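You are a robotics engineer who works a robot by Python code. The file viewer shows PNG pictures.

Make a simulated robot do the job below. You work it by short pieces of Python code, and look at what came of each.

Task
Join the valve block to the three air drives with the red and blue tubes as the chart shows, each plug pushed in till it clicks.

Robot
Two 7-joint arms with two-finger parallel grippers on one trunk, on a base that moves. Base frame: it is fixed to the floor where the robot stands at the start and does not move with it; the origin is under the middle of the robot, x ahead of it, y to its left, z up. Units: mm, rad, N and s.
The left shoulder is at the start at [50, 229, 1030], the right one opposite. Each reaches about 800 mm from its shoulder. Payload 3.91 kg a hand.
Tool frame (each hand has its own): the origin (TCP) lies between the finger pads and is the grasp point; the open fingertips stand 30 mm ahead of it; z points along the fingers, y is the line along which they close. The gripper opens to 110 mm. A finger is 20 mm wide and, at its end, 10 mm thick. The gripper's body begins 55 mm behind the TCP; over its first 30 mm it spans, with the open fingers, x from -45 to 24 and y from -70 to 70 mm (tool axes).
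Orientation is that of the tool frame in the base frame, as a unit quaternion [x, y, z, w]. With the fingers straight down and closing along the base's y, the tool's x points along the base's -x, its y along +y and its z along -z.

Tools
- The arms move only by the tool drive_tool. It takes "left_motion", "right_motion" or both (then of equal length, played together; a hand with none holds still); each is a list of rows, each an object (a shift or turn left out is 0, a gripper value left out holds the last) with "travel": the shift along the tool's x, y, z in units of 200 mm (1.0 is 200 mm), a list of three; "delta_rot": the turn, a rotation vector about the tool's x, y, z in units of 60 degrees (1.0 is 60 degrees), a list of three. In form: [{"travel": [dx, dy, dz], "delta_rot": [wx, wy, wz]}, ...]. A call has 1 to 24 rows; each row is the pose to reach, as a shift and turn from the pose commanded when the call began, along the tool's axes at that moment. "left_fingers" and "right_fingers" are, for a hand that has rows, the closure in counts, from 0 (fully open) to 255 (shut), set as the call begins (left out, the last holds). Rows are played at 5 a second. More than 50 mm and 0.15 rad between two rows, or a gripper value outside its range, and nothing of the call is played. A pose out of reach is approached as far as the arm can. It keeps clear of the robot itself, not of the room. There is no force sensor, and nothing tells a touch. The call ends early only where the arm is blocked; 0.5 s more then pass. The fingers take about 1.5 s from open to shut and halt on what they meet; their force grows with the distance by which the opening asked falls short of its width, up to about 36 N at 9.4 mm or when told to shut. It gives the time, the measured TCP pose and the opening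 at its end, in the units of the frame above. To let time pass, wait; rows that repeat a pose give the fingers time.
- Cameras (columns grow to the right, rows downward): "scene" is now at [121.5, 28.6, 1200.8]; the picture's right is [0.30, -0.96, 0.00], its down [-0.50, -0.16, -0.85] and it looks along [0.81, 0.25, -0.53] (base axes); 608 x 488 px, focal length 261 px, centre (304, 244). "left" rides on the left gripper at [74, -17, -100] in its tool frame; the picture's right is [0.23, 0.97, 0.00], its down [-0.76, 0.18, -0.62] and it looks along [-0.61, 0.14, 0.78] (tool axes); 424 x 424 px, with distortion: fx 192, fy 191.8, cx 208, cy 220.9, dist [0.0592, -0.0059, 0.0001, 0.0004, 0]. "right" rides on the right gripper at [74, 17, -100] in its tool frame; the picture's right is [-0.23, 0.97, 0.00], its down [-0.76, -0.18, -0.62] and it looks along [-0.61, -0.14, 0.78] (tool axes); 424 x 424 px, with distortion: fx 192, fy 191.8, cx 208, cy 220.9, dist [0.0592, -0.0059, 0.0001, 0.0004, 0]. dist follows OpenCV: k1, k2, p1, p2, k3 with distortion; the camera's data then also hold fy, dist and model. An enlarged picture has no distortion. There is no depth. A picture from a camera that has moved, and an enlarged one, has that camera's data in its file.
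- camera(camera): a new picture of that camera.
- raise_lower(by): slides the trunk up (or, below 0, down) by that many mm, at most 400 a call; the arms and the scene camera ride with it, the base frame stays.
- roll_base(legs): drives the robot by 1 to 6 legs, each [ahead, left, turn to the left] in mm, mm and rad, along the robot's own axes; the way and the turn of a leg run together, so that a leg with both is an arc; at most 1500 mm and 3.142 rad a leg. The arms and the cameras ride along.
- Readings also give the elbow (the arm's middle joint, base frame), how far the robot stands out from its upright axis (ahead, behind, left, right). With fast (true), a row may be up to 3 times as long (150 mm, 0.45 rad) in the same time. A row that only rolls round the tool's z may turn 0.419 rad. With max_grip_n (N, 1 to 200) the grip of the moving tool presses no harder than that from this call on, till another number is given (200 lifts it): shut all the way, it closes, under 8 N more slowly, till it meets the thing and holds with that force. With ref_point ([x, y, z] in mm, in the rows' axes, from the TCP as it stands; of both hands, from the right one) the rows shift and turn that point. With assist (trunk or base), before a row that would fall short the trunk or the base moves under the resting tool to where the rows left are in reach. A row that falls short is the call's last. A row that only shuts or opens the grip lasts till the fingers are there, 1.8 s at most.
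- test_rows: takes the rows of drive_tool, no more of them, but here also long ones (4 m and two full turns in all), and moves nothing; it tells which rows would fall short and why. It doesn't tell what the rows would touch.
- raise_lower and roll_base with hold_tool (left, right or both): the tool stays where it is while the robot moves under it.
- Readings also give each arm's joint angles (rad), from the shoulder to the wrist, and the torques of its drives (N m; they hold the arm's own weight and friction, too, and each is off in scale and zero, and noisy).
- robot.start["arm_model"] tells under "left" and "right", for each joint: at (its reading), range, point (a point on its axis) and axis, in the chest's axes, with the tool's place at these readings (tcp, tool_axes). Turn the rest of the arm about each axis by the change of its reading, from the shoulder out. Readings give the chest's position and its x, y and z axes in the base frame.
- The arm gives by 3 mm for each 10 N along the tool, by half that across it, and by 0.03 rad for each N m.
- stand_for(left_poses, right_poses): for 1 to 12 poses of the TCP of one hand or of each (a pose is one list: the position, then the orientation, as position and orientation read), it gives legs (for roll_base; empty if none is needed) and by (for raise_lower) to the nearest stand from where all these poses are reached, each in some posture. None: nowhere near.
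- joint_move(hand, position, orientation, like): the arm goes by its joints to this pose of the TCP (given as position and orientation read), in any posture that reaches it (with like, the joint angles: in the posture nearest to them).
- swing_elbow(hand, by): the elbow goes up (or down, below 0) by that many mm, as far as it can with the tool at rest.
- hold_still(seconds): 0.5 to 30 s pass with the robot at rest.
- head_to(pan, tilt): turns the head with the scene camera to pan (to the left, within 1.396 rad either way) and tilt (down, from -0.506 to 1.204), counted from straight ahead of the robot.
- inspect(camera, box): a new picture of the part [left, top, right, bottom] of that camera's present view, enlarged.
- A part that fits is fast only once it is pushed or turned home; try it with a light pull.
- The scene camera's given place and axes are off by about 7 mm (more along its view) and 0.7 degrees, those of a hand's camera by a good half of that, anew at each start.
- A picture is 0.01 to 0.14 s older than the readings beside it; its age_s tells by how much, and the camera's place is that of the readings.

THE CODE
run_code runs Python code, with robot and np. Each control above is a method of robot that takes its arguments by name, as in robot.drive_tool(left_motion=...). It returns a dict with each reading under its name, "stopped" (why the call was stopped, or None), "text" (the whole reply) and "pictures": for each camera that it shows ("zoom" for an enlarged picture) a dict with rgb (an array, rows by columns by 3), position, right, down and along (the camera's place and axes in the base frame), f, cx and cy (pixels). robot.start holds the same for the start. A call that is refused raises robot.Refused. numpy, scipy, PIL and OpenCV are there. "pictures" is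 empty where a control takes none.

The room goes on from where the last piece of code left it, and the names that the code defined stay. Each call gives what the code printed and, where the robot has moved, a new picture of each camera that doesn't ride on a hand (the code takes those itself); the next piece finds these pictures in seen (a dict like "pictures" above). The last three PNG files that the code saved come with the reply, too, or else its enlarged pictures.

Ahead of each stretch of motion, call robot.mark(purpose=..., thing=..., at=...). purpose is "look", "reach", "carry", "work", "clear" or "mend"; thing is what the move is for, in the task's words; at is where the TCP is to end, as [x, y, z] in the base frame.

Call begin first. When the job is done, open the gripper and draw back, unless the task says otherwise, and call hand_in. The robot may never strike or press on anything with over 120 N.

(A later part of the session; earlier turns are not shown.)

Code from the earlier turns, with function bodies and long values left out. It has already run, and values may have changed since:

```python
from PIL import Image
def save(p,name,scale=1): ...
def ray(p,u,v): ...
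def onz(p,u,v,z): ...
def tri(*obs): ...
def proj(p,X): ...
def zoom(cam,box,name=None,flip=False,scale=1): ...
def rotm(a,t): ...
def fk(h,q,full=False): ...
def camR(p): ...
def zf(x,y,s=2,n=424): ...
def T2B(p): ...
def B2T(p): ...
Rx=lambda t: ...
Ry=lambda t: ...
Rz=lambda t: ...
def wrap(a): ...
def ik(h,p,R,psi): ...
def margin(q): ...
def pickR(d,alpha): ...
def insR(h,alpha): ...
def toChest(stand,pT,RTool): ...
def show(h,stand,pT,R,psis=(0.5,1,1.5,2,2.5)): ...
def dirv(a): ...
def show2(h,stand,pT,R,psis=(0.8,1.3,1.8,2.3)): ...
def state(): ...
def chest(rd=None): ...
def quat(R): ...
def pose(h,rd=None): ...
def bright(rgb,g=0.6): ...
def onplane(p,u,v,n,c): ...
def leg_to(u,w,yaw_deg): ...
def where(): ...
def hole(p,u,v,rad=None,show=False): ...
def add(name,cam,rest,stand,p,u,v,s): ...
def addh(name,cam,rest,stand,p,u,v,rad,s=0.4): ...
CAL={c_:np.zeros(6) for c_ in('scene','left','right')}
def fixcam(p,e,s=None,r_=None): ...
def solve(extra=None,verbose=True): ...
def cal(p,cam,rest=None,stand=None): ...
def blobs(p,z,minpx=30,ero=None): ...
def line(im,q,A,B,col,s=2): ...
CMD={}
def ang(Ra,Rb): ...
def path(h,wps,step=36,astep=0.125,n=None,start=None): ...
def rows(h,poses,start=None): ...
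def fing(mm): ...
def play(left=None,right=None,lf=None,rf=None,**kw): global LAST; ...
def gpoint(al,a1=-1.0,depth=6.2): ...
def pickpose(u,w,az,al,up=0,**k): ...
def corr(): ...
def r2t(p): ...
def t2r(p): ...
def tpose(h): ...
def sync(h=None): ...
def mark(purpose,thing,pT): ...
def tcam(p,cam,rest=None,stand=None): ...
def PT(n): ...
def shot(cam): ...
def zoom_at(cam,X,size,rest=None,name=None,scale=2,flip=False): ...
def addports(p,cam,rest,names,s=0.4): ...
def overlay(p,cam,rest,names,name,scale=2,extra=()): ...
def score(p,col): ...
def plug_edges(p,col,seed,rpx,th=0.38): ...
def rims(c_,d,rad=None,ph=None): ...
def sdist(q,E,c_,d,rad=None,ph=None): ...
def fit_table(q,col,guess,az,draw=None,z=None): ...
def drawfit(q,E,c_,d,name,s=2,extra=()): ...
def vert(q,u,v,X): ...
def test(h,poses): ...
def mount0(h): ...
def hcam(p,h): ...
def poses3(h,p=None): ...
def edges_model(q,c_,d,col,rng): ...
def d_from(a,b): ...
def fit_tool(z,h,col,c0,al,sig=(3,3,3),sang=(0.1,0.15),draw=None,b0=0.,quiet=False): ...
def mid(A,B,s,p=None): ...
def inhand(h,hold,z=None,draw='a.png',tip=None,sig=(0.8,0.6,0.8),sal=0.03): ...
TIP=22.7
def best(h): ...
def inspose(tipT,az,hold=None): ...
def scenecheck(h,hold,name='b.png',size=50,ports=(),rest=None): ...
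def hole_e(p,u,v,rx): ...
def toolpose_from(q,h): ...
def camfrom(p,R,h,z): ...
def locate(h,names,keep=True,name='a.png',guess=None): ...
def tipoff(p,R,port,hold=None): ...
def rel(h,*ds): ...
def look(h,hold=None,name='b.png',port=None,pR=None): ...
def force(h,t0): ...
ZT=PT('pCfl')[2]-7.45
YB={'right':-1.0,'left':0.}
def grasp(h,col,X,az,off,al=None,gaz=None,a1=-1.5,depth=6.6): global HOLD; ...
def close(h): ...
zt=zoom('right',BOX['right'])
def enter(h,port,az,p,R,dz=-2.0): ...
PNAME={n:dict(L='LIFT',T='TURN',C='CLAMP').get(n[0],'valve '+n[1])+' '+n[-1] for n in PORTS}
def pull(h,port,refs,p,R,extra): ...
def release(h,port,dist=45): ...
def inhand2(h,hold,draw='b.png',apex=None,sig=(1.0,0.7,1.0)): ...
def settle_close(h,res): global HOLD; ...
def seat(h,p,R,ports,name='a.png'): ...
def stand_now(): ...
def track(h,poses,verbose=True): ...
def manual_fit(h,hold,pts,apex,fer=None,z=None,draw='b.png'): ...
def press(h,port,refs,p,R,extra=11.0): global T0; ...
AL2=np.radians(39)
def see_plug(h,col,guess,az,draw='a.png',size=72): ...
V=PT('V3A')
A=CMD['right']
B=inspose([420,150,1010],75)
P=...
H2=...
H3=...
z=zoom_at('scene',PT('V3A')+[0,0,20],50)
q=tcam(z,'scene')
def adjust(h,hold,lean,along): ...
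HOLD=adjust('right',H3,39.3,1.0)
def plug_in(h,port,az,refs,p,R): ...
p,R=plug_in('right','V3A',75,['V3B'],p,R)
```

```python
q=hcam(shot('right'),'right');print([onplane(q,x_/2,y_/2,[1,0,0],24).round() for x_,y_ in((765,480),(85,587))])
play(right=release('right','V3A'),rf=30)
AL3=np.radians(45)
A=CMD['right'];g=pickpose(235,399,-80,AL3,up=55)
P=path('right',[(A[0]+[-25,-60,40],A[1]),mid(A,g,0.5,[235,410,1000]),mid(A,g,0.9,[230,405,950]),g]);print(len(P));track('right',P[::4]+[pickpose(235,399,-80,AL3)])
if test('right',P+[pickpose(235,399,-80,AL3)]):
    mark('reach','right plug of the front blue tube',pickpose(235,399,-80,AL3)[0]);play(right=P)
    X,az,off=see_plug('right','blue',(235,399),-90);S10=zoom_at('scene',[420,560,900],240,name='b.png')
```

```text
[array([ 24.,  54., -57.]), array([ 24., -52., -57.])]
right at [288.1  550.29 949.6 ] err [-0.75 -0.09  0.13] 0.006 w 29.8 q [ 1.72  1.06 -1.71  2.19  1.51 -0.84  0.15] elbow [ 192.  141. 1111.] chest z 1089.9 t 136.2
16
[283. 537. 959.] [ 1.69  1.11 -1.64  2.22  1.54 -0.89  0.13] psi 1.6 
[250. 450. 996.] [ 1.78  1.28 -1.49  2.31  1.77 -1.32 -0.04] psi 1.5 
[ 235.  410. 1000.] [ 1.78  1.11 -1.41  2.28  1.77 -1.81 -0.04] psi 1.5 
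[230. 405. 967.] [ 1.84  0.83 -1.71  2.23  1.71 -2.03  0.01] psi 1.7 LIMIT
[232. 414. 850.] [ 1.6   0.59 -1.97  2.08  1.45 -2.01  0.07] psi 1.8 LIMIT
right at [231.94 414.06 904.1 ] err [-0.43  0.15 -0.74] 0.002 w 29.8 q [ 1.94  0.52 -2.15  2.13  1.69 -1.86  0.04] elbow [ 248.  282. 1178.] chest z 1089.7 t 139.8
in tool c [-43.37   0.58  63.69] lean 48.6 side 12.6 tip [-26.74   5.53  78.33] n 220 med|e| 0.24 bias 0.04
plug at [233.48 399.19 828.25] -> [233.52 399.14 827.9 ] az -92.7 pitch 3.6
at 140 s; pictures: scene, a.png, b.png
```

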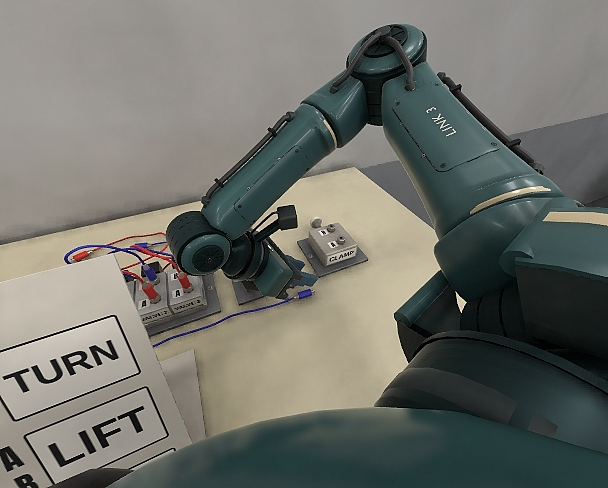

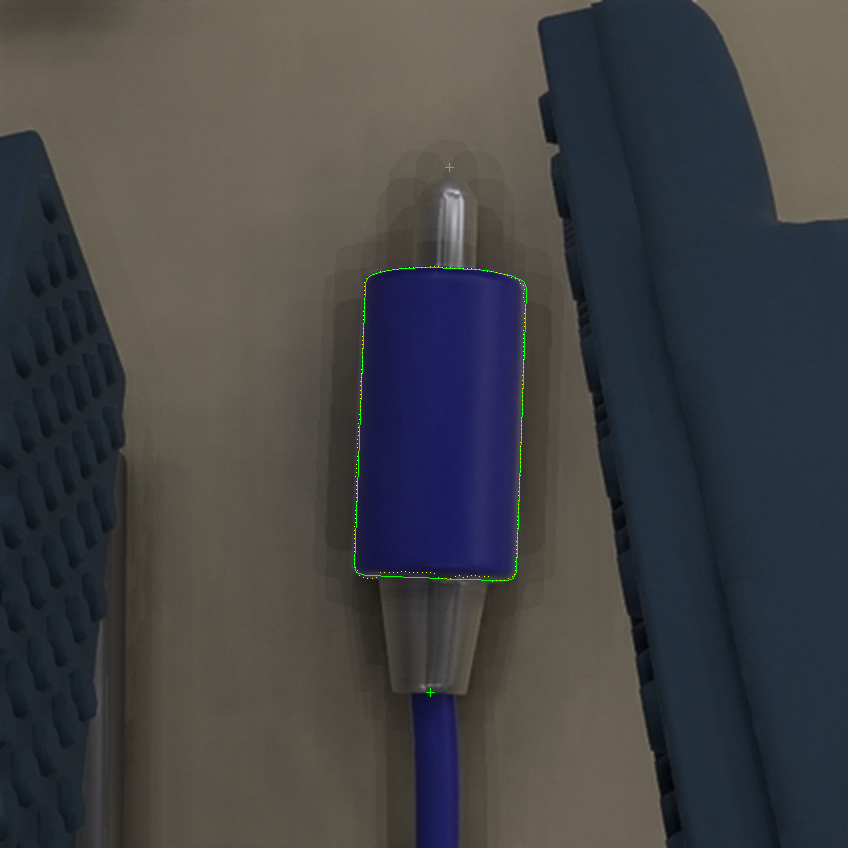

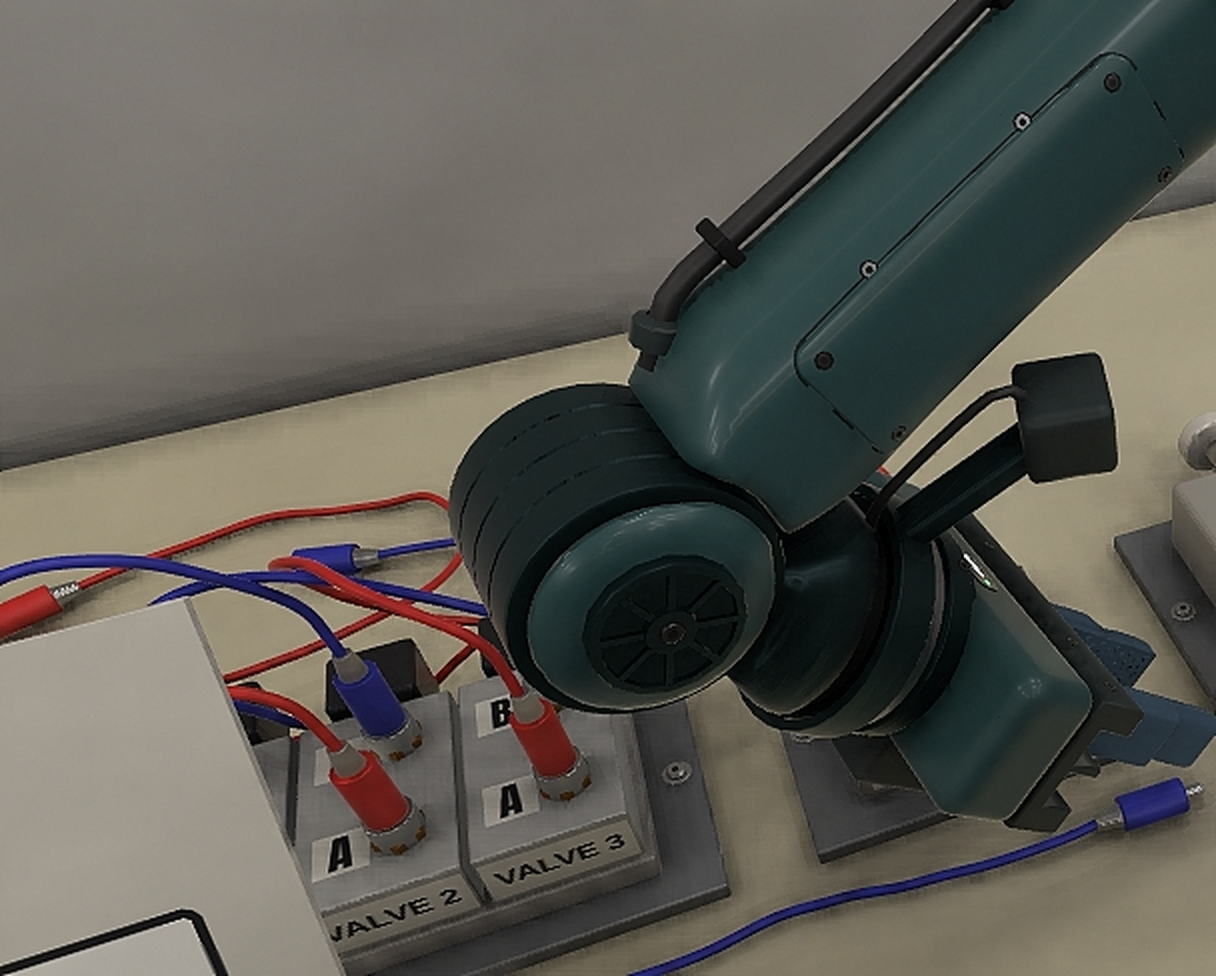

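```python
import inspect as _i
print(X,az,off)
print(where())
```

```text
[233.52 399.14 827.9 ] -92.67449045976765 [-0.72 -0.43 -0.89]
robot uw [-159.23  544.68] chest [-159.65  544.53 1089.7 ] yaw 17.1 t 139.8 stopped None
  left [ -68.66 1022.12 1081.  ] w 109.6 q [ 0.95  1.96 -0.73  1.82  2.55 -1.96 -1.73] elbow [-337. 1036. 1161.]
  right [232.45 413.99 904.1 ] w 29.8 q [ 1.94  0.52 -2.15  2.13  1.69 -1.86  0.04] elbow [ 248.  282. 1178.]
None
at 140 s; pictures: none, as the robot has not moved
```

```python
s=shot('scene');Image.fromarray(s['rgb']).resize((1216,976),Image.LANCZOS).save('a.png')
s=shot('right');Image.fromarray(s['rgb']).resize((848,848),Image.LANCZOS).save('b.png')
```

```text
at 140 s; pictures: a.png, b.png
```

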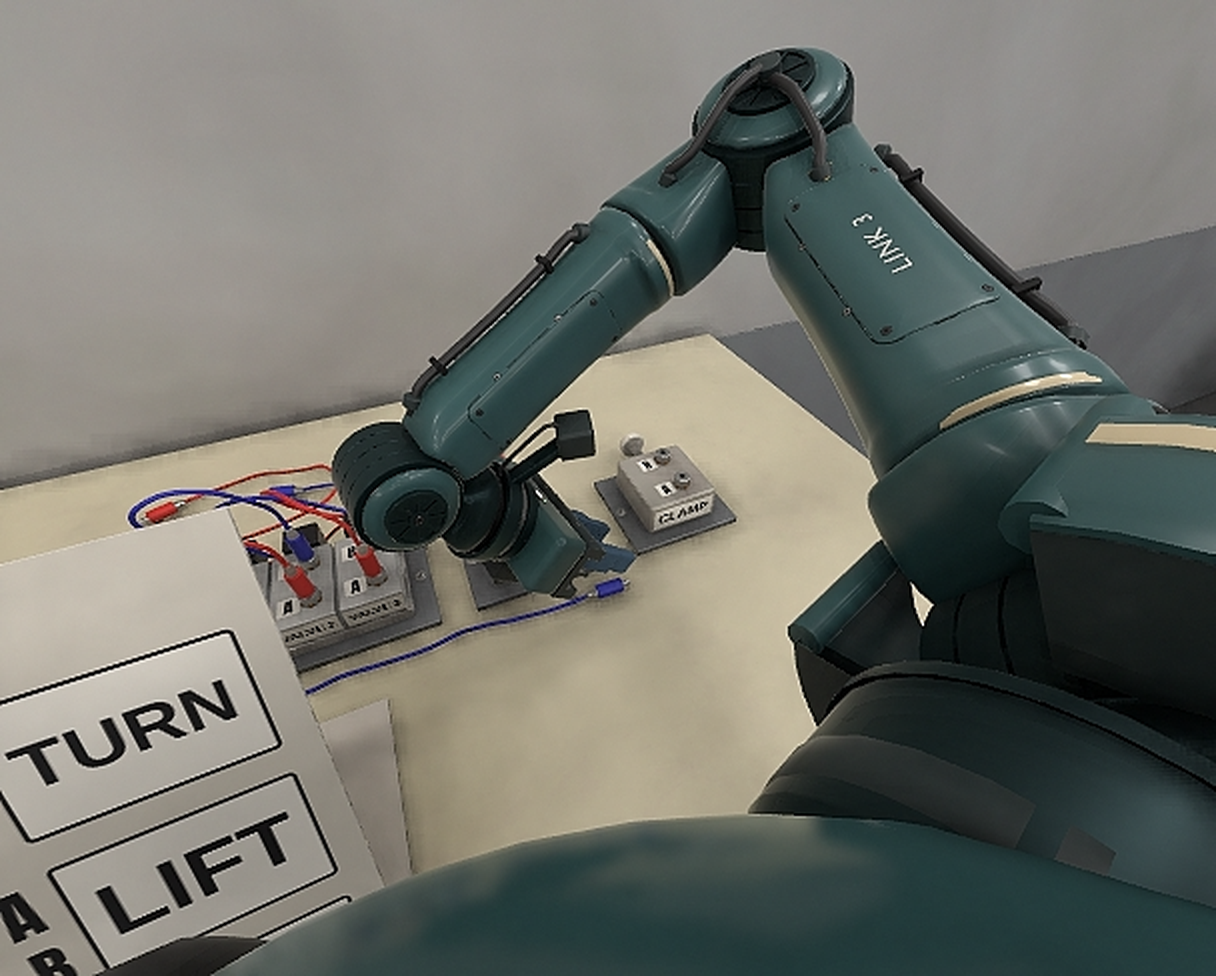

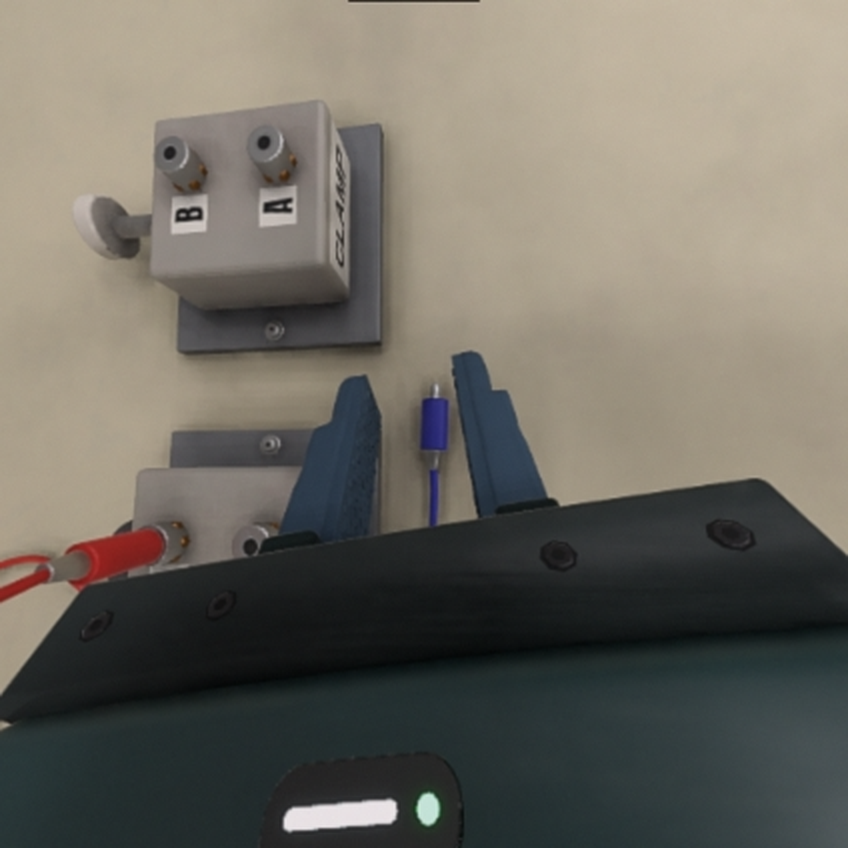

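```python
res=grasp('right','blue',X,az,off,al=AL3,gaz=-81,a1=-2.5)
s=shot('right');Image.fromarray(s['rgb']).resize((848,848),Image.LANCZOS).save('b.png')
```

```text
right at [232.1  415.35 848.8 ] err [ 0.26 -0.69 -1.23] 0.002 w 29.8 q [ 1.82  0.47 -2.22  2.07  1.59 -1.77  0.1 ] elbow [ 257.  303. 1147.] chest z 1089.2 t 141.3
in tool c [-2.69  0.29 27.02] lean 44.9 side 11.5 tip [13.01  4.82 42.78] n 124 med|e| 0.23 bias 0.00
depth 7.3 a1 -3.1
at 141 s; pictures: scene, a.png, b.png
```

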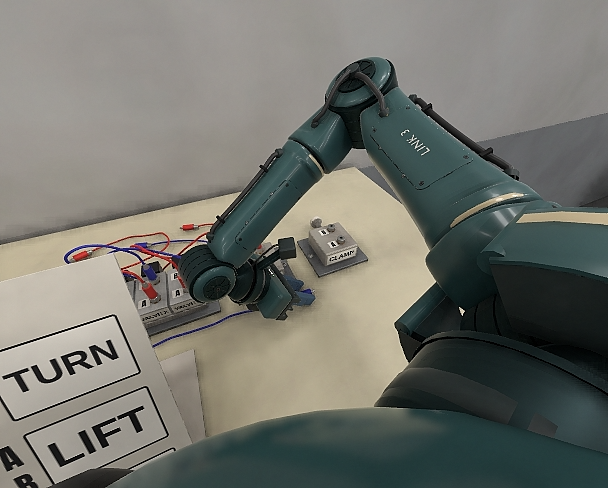

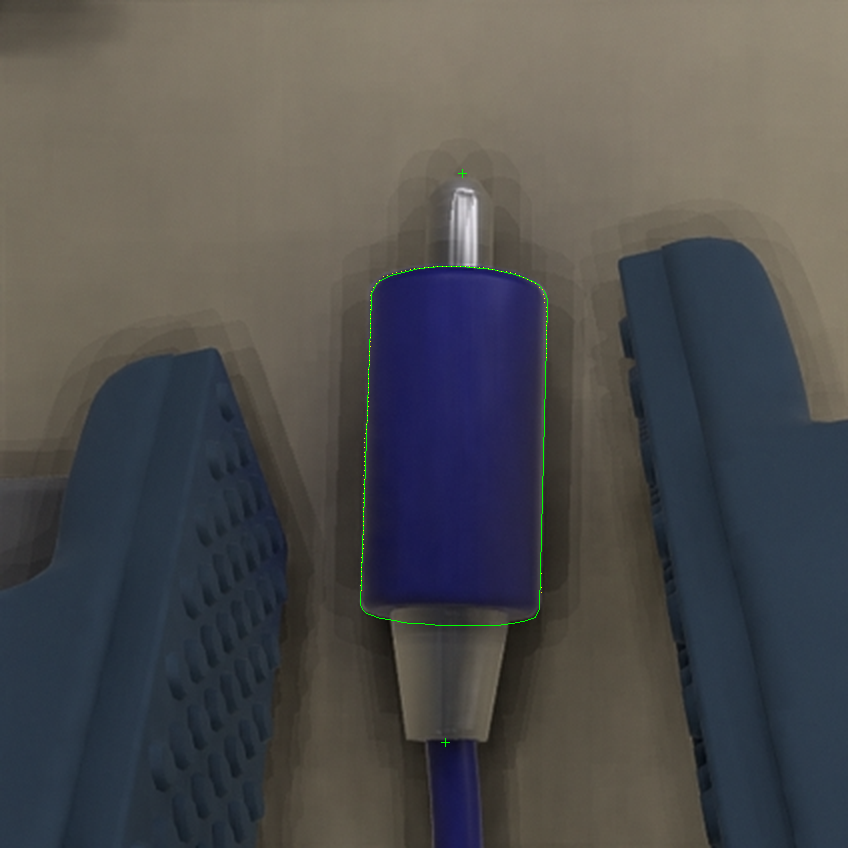

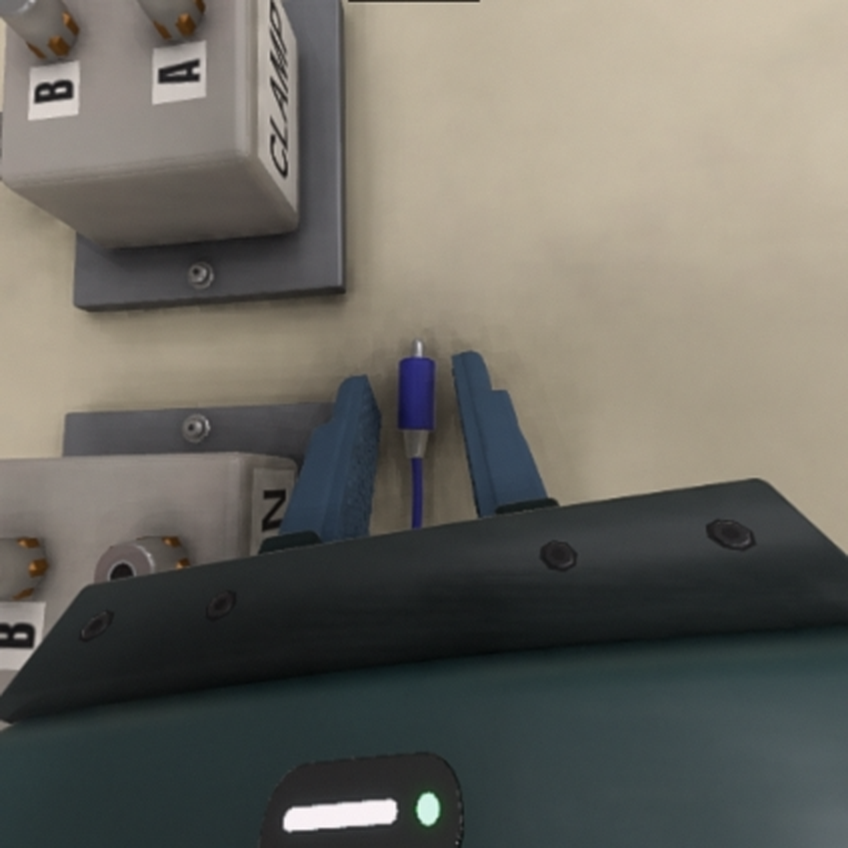

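```python
settle_close('right',res)
H2=inhand('right',HOLD)
print(YB)
```

```text
right at [230.64 416.63 851.4 ] err [-1.19  0.59  1.37] 0.002 w 12.6 q [ 1.82  0.47 -2.22  2.07  1.6  -1.78  0.1 ] elbow [ 257.  300. 1147.] chest z 1089.2 t 142.4
in hand c [-2.63  0.26 27.14] lean 45.1 side 0.4 tip [13.44  0.41 43.17] n 94 med 0.40 depth 7.2 a1 -3.2
{'right': 0.2, 'left': 0.0}
at 142 s; pictures: scene, a.png
```

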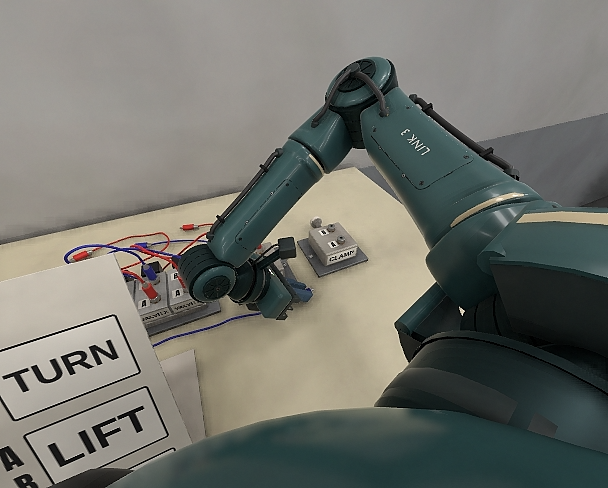

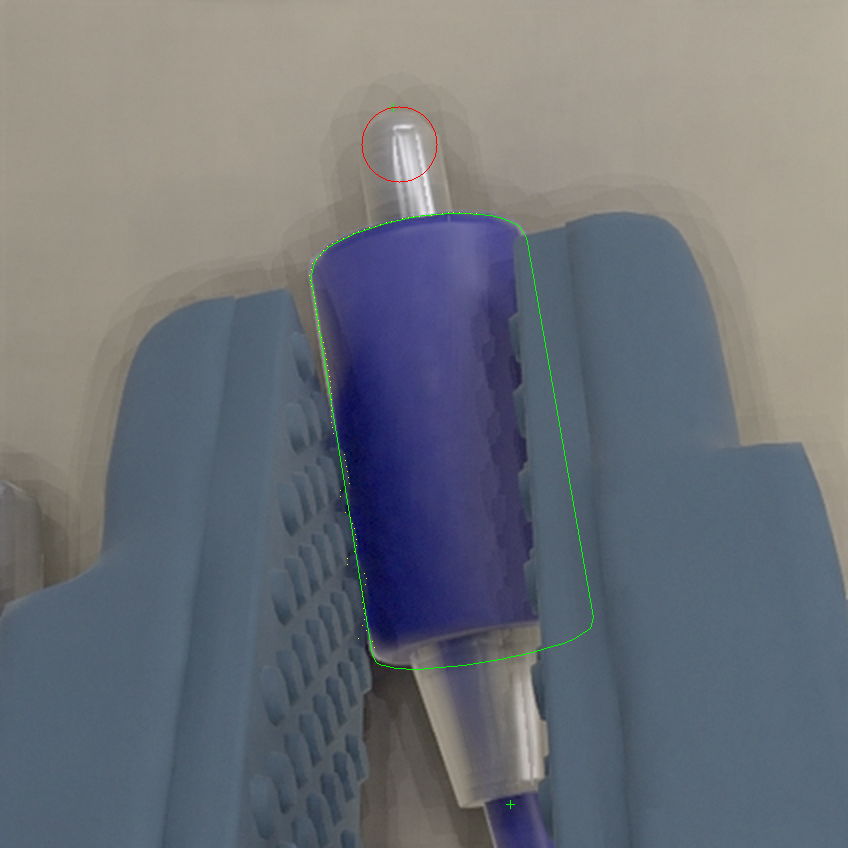

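```python
HOLD=dict(H2,al=AL3,b=0.,d=d_from(AL3,0))
A=CMD['right']
W1=[(A[0]+[-4,-8,22],A[1]),((222,330,885),A[1]),((212,160,890),pickR(dirv(-88),AL3)),((190,30,890),pickR(dirv(-95),AL3)),((140,-55,890),pickR(dirv(-100),AL3))]
P1=path('right',W1,step=36)
print(len(P1),test('right',P1));o=track('right',P1[::2])
```

```text
right hand would fall short: row 8, 9, 10, 11, 12, 13, 14, 15, 16 (row 8: joint 3, 6 at its end (1 is at the shoulder); short by 14.0 mm and 0.017 rad; another posture of the arm reaches the last pose; with assist the robot looks for a place from which the rows are in reach)
16 False
[229. 412. 866.] [ 1.89  0.48 -2.24  2.1   1.64 -1.77  0.09] psi 2.1 
[223. 350. 884.] [ 2.01  0.68 -2.34  2.27  1.56 -1.78  0.03] psi 2.1 
[219. 282. 887.] [ 2.07  0.98 -2.41  2.37  1.39 -1.87 -0.09] psi 2.0 
[216. 215. 889.] [ 2.07  1.35 -2.38  2.4   1.15 -2.02 -0.34] psi 1.8 LIMIT
[211. 148. 890.] [ 2.17  1.7  -2.4   2.37  0.88 -2.1  -0.69] psi 1.6 LIMIT
[202.  81. 890.] [ 2.04  1.93 -2.19  2.29  0.71 -2.05 -0.97] psi 1.5 LIMIT
[185.  16. 890.] [ 1.91  2.07 -2.02  2.19  0.66 -1.93 -1.14] psi 1.5 
[150. -42. 890.] [ 1.84  2.22 -1.92  2.11  0.62 -1.81 -1.27] psi 1.5
at 142 s; pictures: scene
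```

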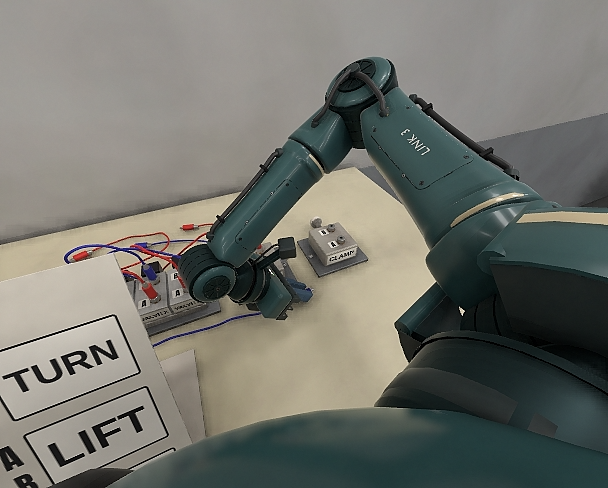

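```python
r=np.radians
W1=[(A[0]+[-4,-8,22],A[1]),((224,330,890),pickR(dirv(-82),r(55))),((218,170,900),pickR(dirv(-86),r(75))),((200,30,900),pickR(dirv(-92),r(85))),((150,-60,900),pickR(dirv(-98),r(90)))]
P1=path('right',W1,step=36)
print(len(P1),test('right',P1));o=track('right',P1[::2]+P1[-1:])
```

```text
16 True
[229. 412. 866.] [ 1.89  0.48 -2.24  2.11  1.64 -1.77  0.09] psi 2.1 
[225. 350. 888.] [ 2.01  0.82 -2.26  2.3   1.54 -1.76 -0.04] psi 2.0 
[222. 282. 895.] [ 2.13  1.26 -2.3   2.4   1.39 -1.8  -0.31] psi 1.8 
[220. 214. 899.] [ 2.22  1.71 -2.23  2.37  1.27 -1.9  -0.71] psi 1.5 
[216. 146. 900.] [ 2.22  1.99 -2.07  2.25  1.23 -1.93 -1.07] psi 1.3 
[209.  79. 900.] [ 2.21  2.12 -1.94  2.08  1.23 -1.93 -1.34] psi 1.2 
[195.  12. 900.] [ 2.11  2.16 -1.8   1.86  1.28 -1.87 -1.54] psi 1.2 
[160. -46. 900.] [ 2.03  2.22 -1.68  1.69  1.31 -1.85 -1.71] psi 1.2 
[150. -60. 900.] [ 2.01  2.23 -1.66  1.64  1.32 -1.84 -1.75] psi 1.2
at 142 s; pictures: scene
```

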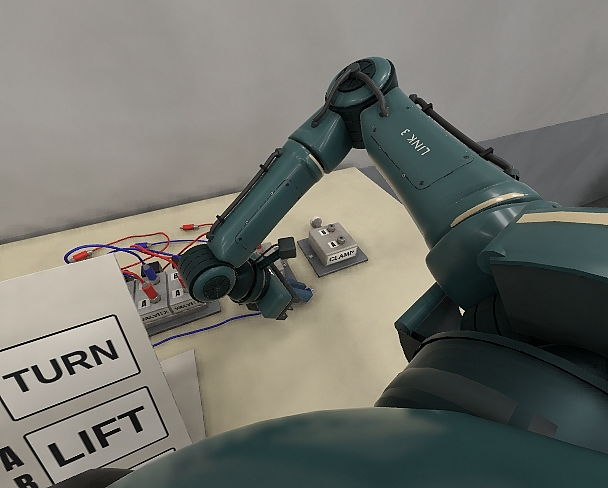

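```python
mark('carry','blue tube for valve 3 B and CLAMP B (draw it out from behind the chart)',W1[-1][0])
play(right=P1)
s=shot('scene');Image.fromarray(s['rgb']).resize((1216,976),Image.LANCZOS).save('b.png')
H2=inhand('right',HOLD)
```

```text
right at [148.61 -62.14 896.9 ] err [-1.39 -2.14 -3.1 ] 0.004 w 12.6 q [ 1.84  2.23 -1.64  1.64  1.42 -1.73 -1.73] elbow [-129.   47. 1041.] chest z 1090.9 t 146.1
in hand c [-2.71  0.34 27.25] lean 45.3 side -0.2 tip [13.41  0.28 43.23] n 87 med 0.26 depth 7.1 a1 -3.2
at 146 s; pictures: scene, b.png, a.png
```

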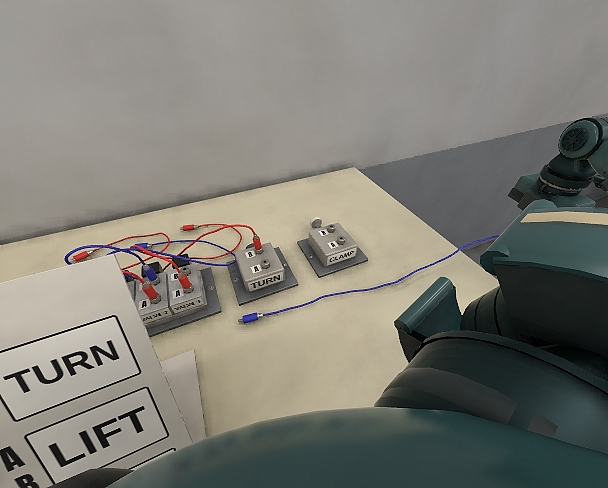

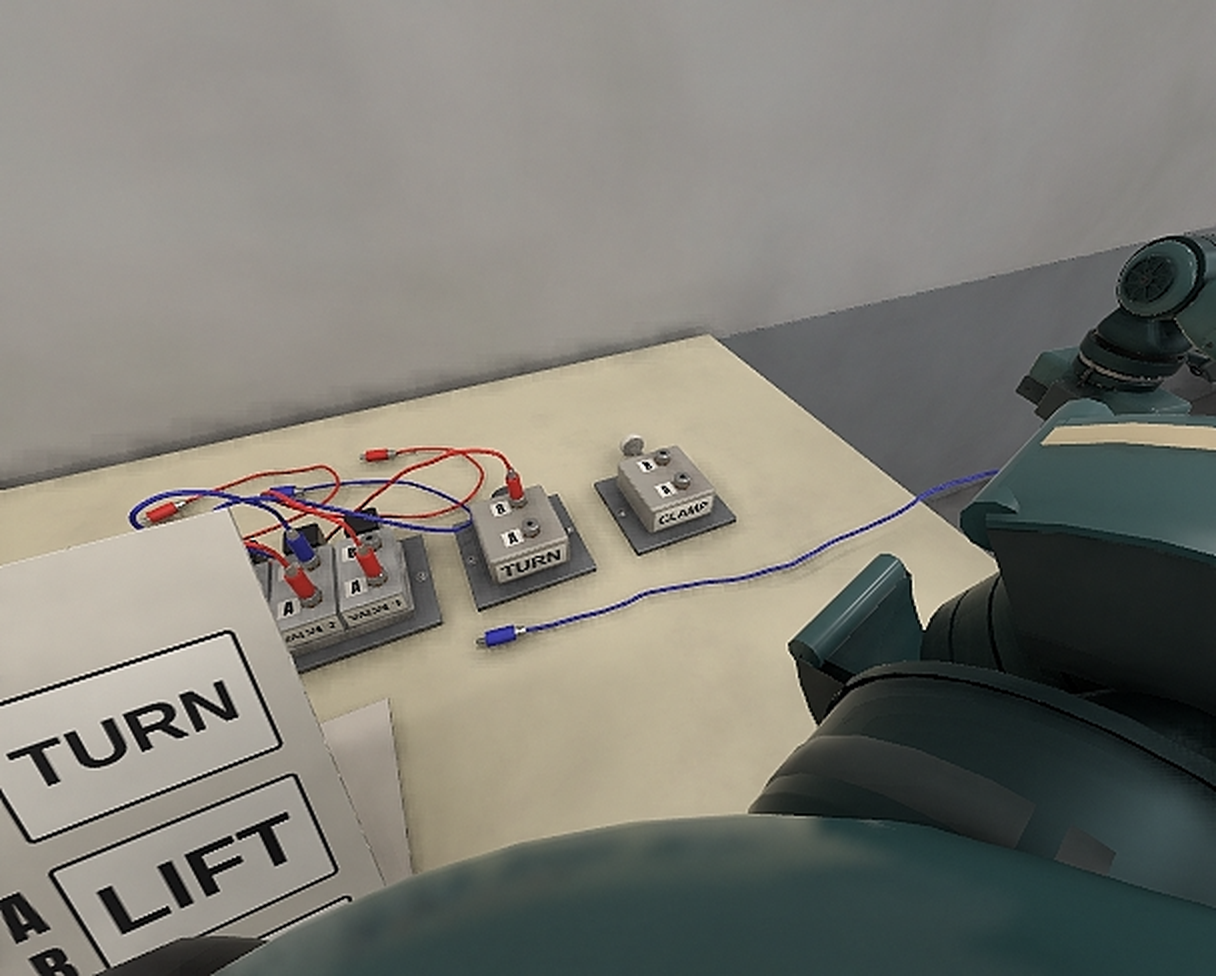

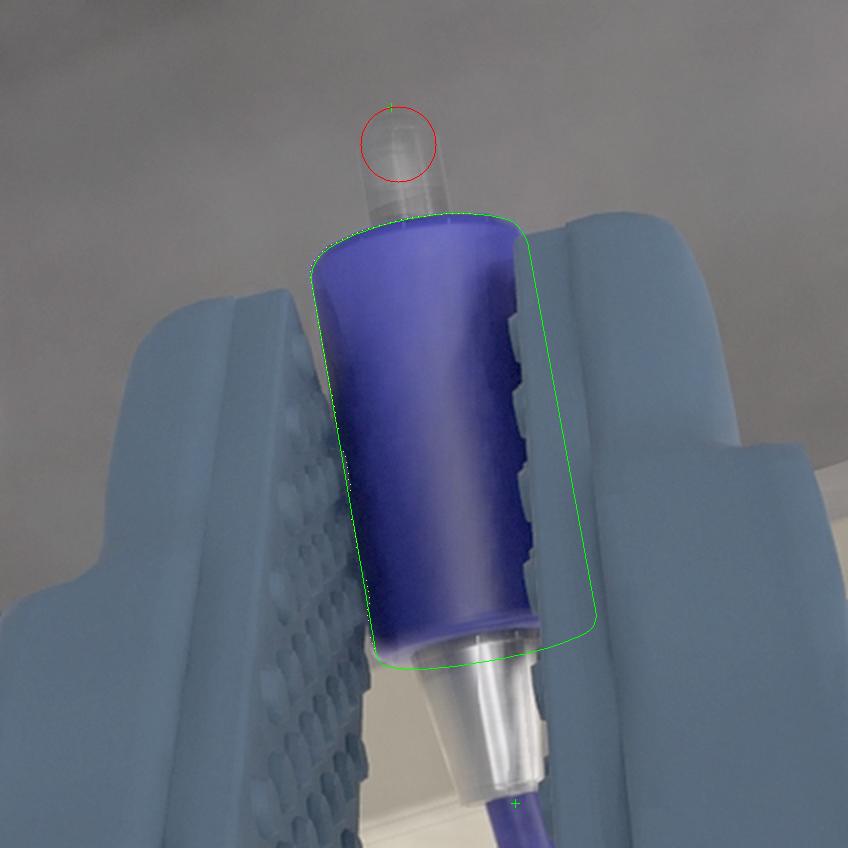

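```python
z=zoom('scene',[50,200,290,340]);Image.fromarray(bright(z['rgb'])).resize((z['rgb'].shape[1]*2,z['rgb'].shape[0]*2),Image.LANCZOS).save('a.png');print(z['rgb'].shape)
z2=zoom('scene',[115,225,215,305]);Image.fromarray(bright(z2['rgb'])).resize((1216,976),Image.LANCZOS).save('b.png')
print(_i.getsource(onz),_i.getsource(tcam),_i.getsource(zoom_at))
q=tcam(s,'scene') if len(_i.signature(tcam).parameters)>1 else tcam(s)
for n,px in dict(blue1L=(499,635),red3L=(377,455),blue2L=(285,491),red2L=(162,513)).items():
    print(n,onz(q,px[0]/2,px[1]/2,ZT+7))
```

```text
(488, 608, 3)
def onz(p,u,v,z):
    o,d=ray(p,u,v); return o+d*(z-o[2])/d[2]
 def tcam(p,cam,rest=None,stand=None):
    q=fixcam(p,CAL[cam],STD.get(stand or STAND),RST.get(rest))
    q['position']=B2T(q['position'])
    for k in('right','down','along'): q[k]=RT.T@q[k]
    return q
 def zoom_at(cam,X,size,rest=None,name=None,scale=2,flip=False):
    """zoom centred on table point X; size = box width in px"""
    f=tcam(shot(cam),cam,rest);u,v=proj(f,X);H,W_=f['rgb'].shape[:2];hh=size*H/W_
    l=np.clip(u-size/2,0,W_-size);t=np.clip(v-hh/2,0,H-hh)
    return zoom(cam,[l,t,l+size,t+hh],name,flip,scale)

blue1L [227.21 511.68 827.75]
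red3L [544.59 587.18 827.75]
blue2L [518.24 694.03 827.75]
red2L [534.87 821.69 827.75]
at 146 s; pictures: a.png, b.png
```

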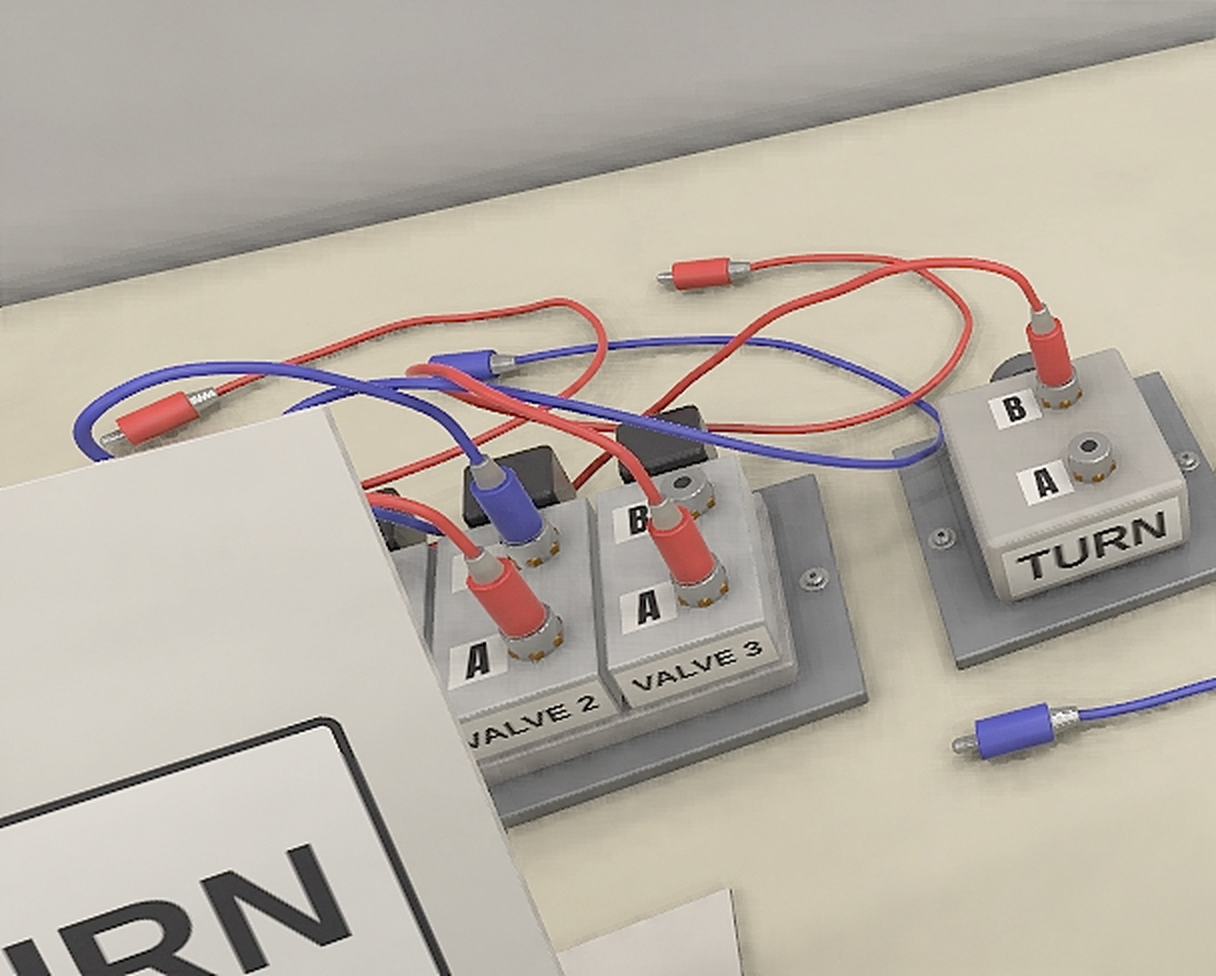

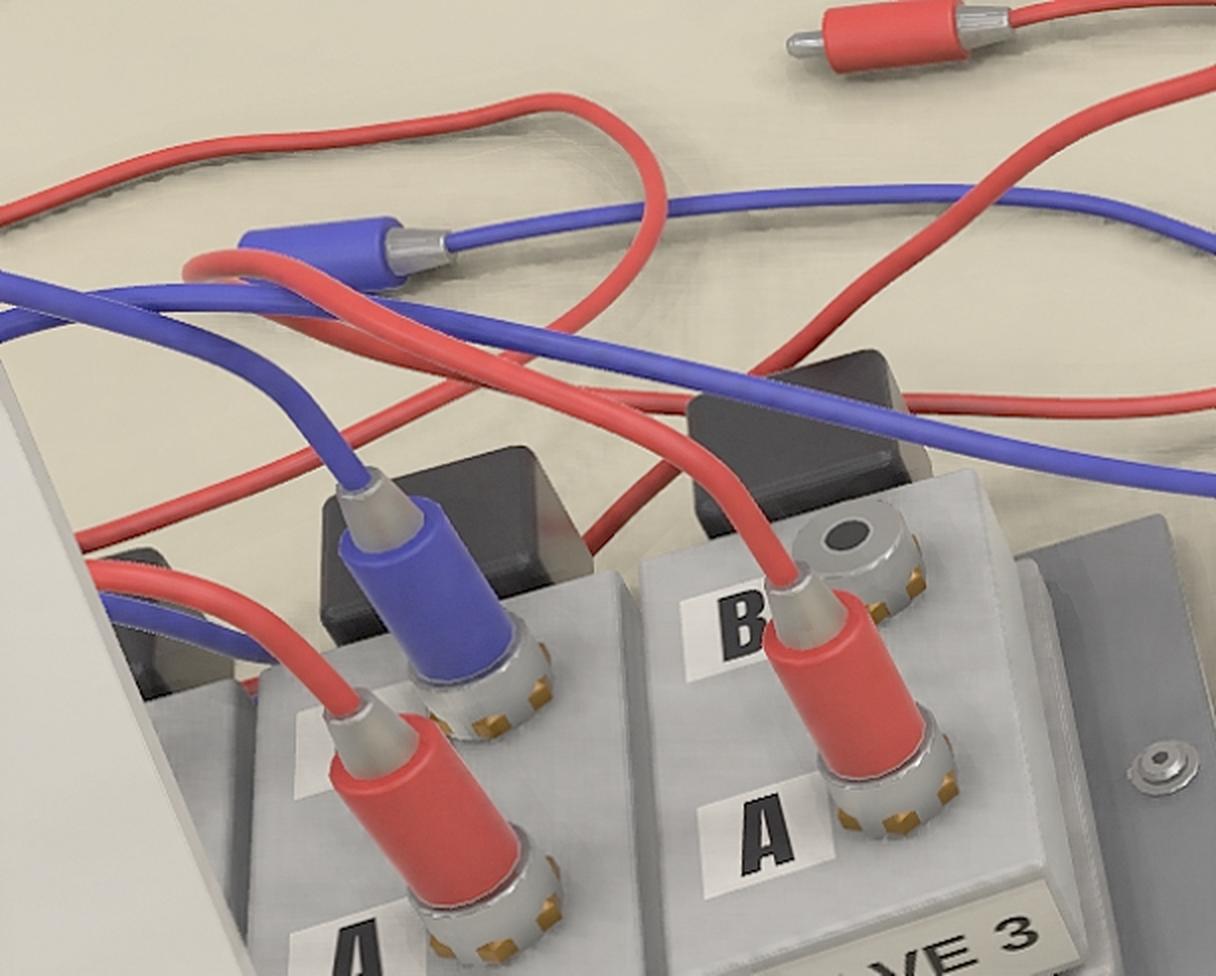

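```python
HOLD=dict(H2,al=AL3,b=0.,d=d_from(AL3,0))
A=CMD['right'];azi=72
G=inspose(PT('V3B')+[0,0,14],azi);G1=inspose(PT('V3B')+[-6,-18,70],azi)
W=[mid(A,G,.45,(225,120,985)),mid(A,G,.9,(290,380,1020)),G1,G]
P=path('right',W,step=36);print(len(P),test('right',P));o=track('right',P[::3]+P[-1:])
print(G[0],G[0]+G[1]@[74,17,-100])
```

```text
22 True
[157. -46. 909.] [ 1.88  2.21 -1.62  1.67  1.43 -1.79 -1.68] psi 1.3 
[195.  39. 956.] [ 1.95  2.12 -1.56  1.79  1.65 -1.9  -1.38] psi 1.2 
[229. 133. 988.] [ 1.98  2.02 -1.56  1.92  1.87 -1.8  -1.05] psi 1.2 
[ 256.  232. 1007.] [ 1.87  1.89 -1.51  2.06  2.01 -1.55 -0.78] psi 1.3 
[ 279.  334. 1018.] [ 1.73  1.71 -1.43  2.16  2.03 -1.26 -0.53] psi 1.4 
[ 303.  436. 1017.] [ 1.89  1.43 -1.67  2.18  1.9  -1.02 -0.25] psi 1.5 
[ 326.  536. 1000.] [ 1.78  1.11 -1.66  2.09  1.68 -0.84  0.03] psi 1.6 
[339. 578. 933.] [ 1.69  0.96 -1.8   2.01  1.48 -0.65  0.15] psi 1.7 
[339. 578. 933.] [ 1.69  0.96 -1.8   2.01  1.48 -0.65  0.15] psi 1.7 
[338.66 578.36 932.65] [284.47 466.6  951.03]
at 146 s; pictures: scene
```

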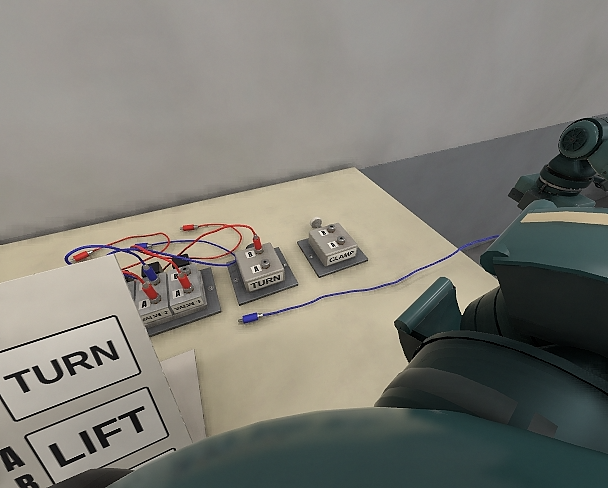

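```python
mark('carry','plug of the blue tube to '+PNAME['V3B'],G[0])
play(right=P)
s=shot('right');Image.fromarray(bright(s['rgb'])).resize((848,848),Image.LANCZOS).save('c.png')
z=zoom('scene',[90,170,370,395]);Image.fromarray(bright(z['rgb'])).resize((1216,976),Image.LANCZOS).save('a.png')
H2=inhand2('right',HOLD)
```

```text
right at [336.14 578.32 932.6 ] err [-2.52 -0.04 -0.05] 0.003 w 12.6 q [ 1.5   0.97 -1.58  2.02  1.41 -0.75  0.14] elbow [ 211.  162. 1079.] chest z 1093.0 t 151.0
in hand c [-2.84  0.27 27.54] lean 45.5 side -0.4 tip [13.35  0.12 43.45] n 63 med 0.26 depth 6.8 a1 -3.4
apex [390.17 112.02] contrast 60
in hand c [-2.87  0.26 27.52] lean 43.5 side -0.7 tip [12.77 -0.02 43.97] n 62 med 0.33 depth 6.9 a1 -3.1
at 152 s; pictures: scene, c.png, a.png, b.png
```

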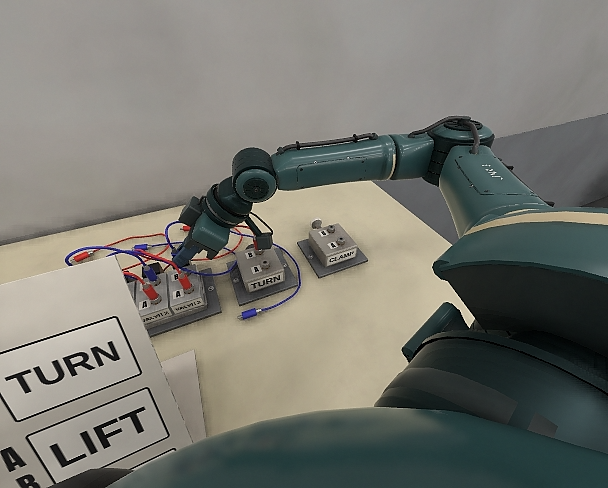

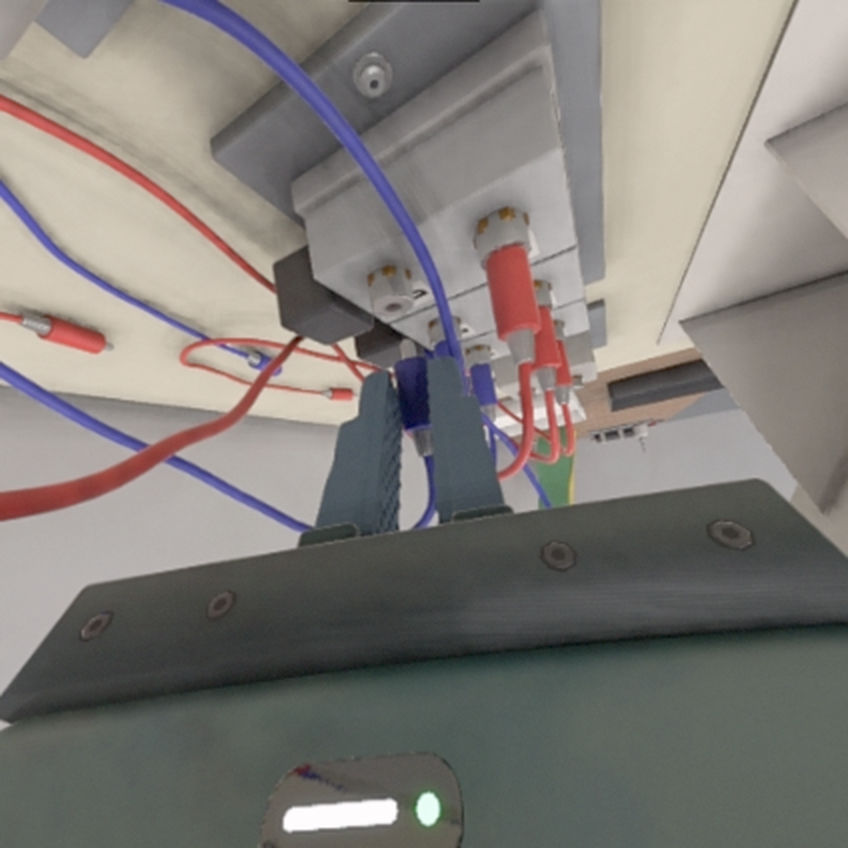

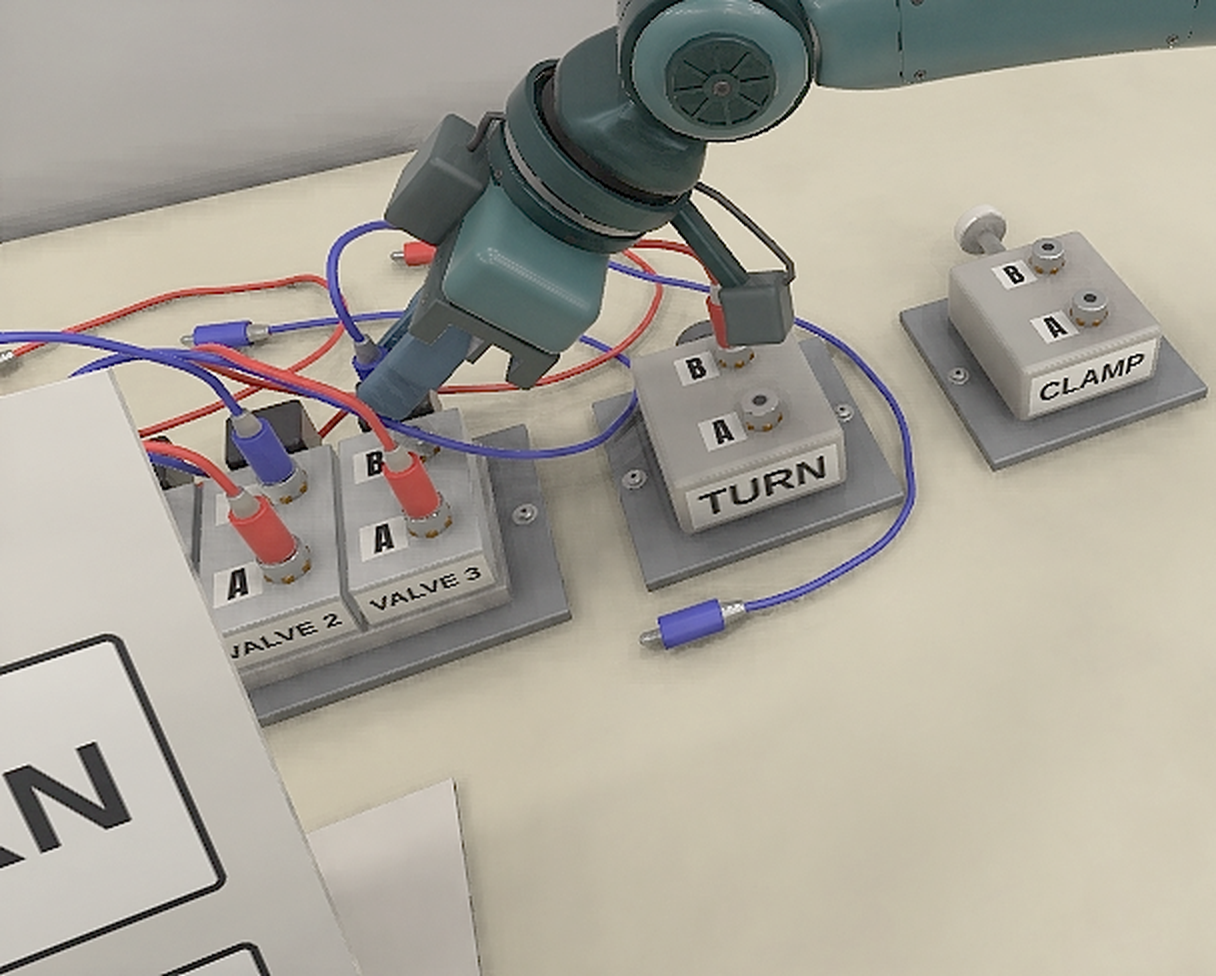

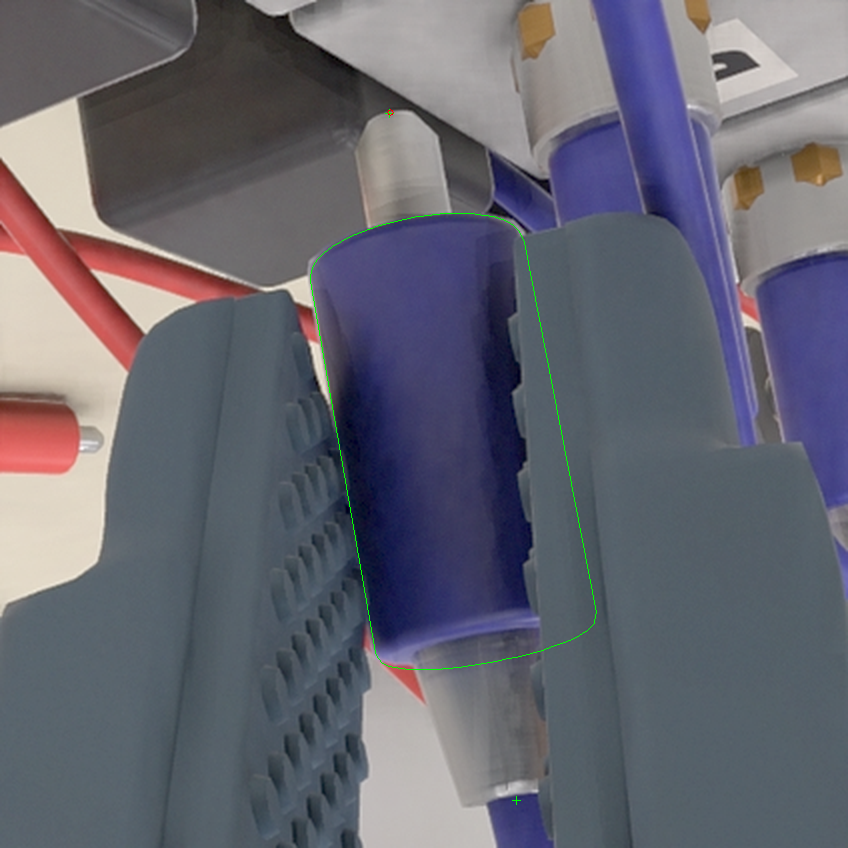

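```python
al=np.radians(44.6);c=np.array([-2.78,0.25,27.35]);HOLD=dict(H2,c=c,al=al,b=0.,d=d_from(al,0));HOLD['tip']=c+TIP*HOLD['d']
p,R=locate('right',['V3B'],keep=False);print(tipoff(p,R,'V3B'))
look('right',port='V3B',pR=(p,R),name='b.png')
```

```text
shift [-0.23 -0.06 -0.31] [-0.06  0.09  0.02] res [ 0. -0.]
[-2.91  0.94 13.41]
at 152 s; pictures: a.png, b.png
```

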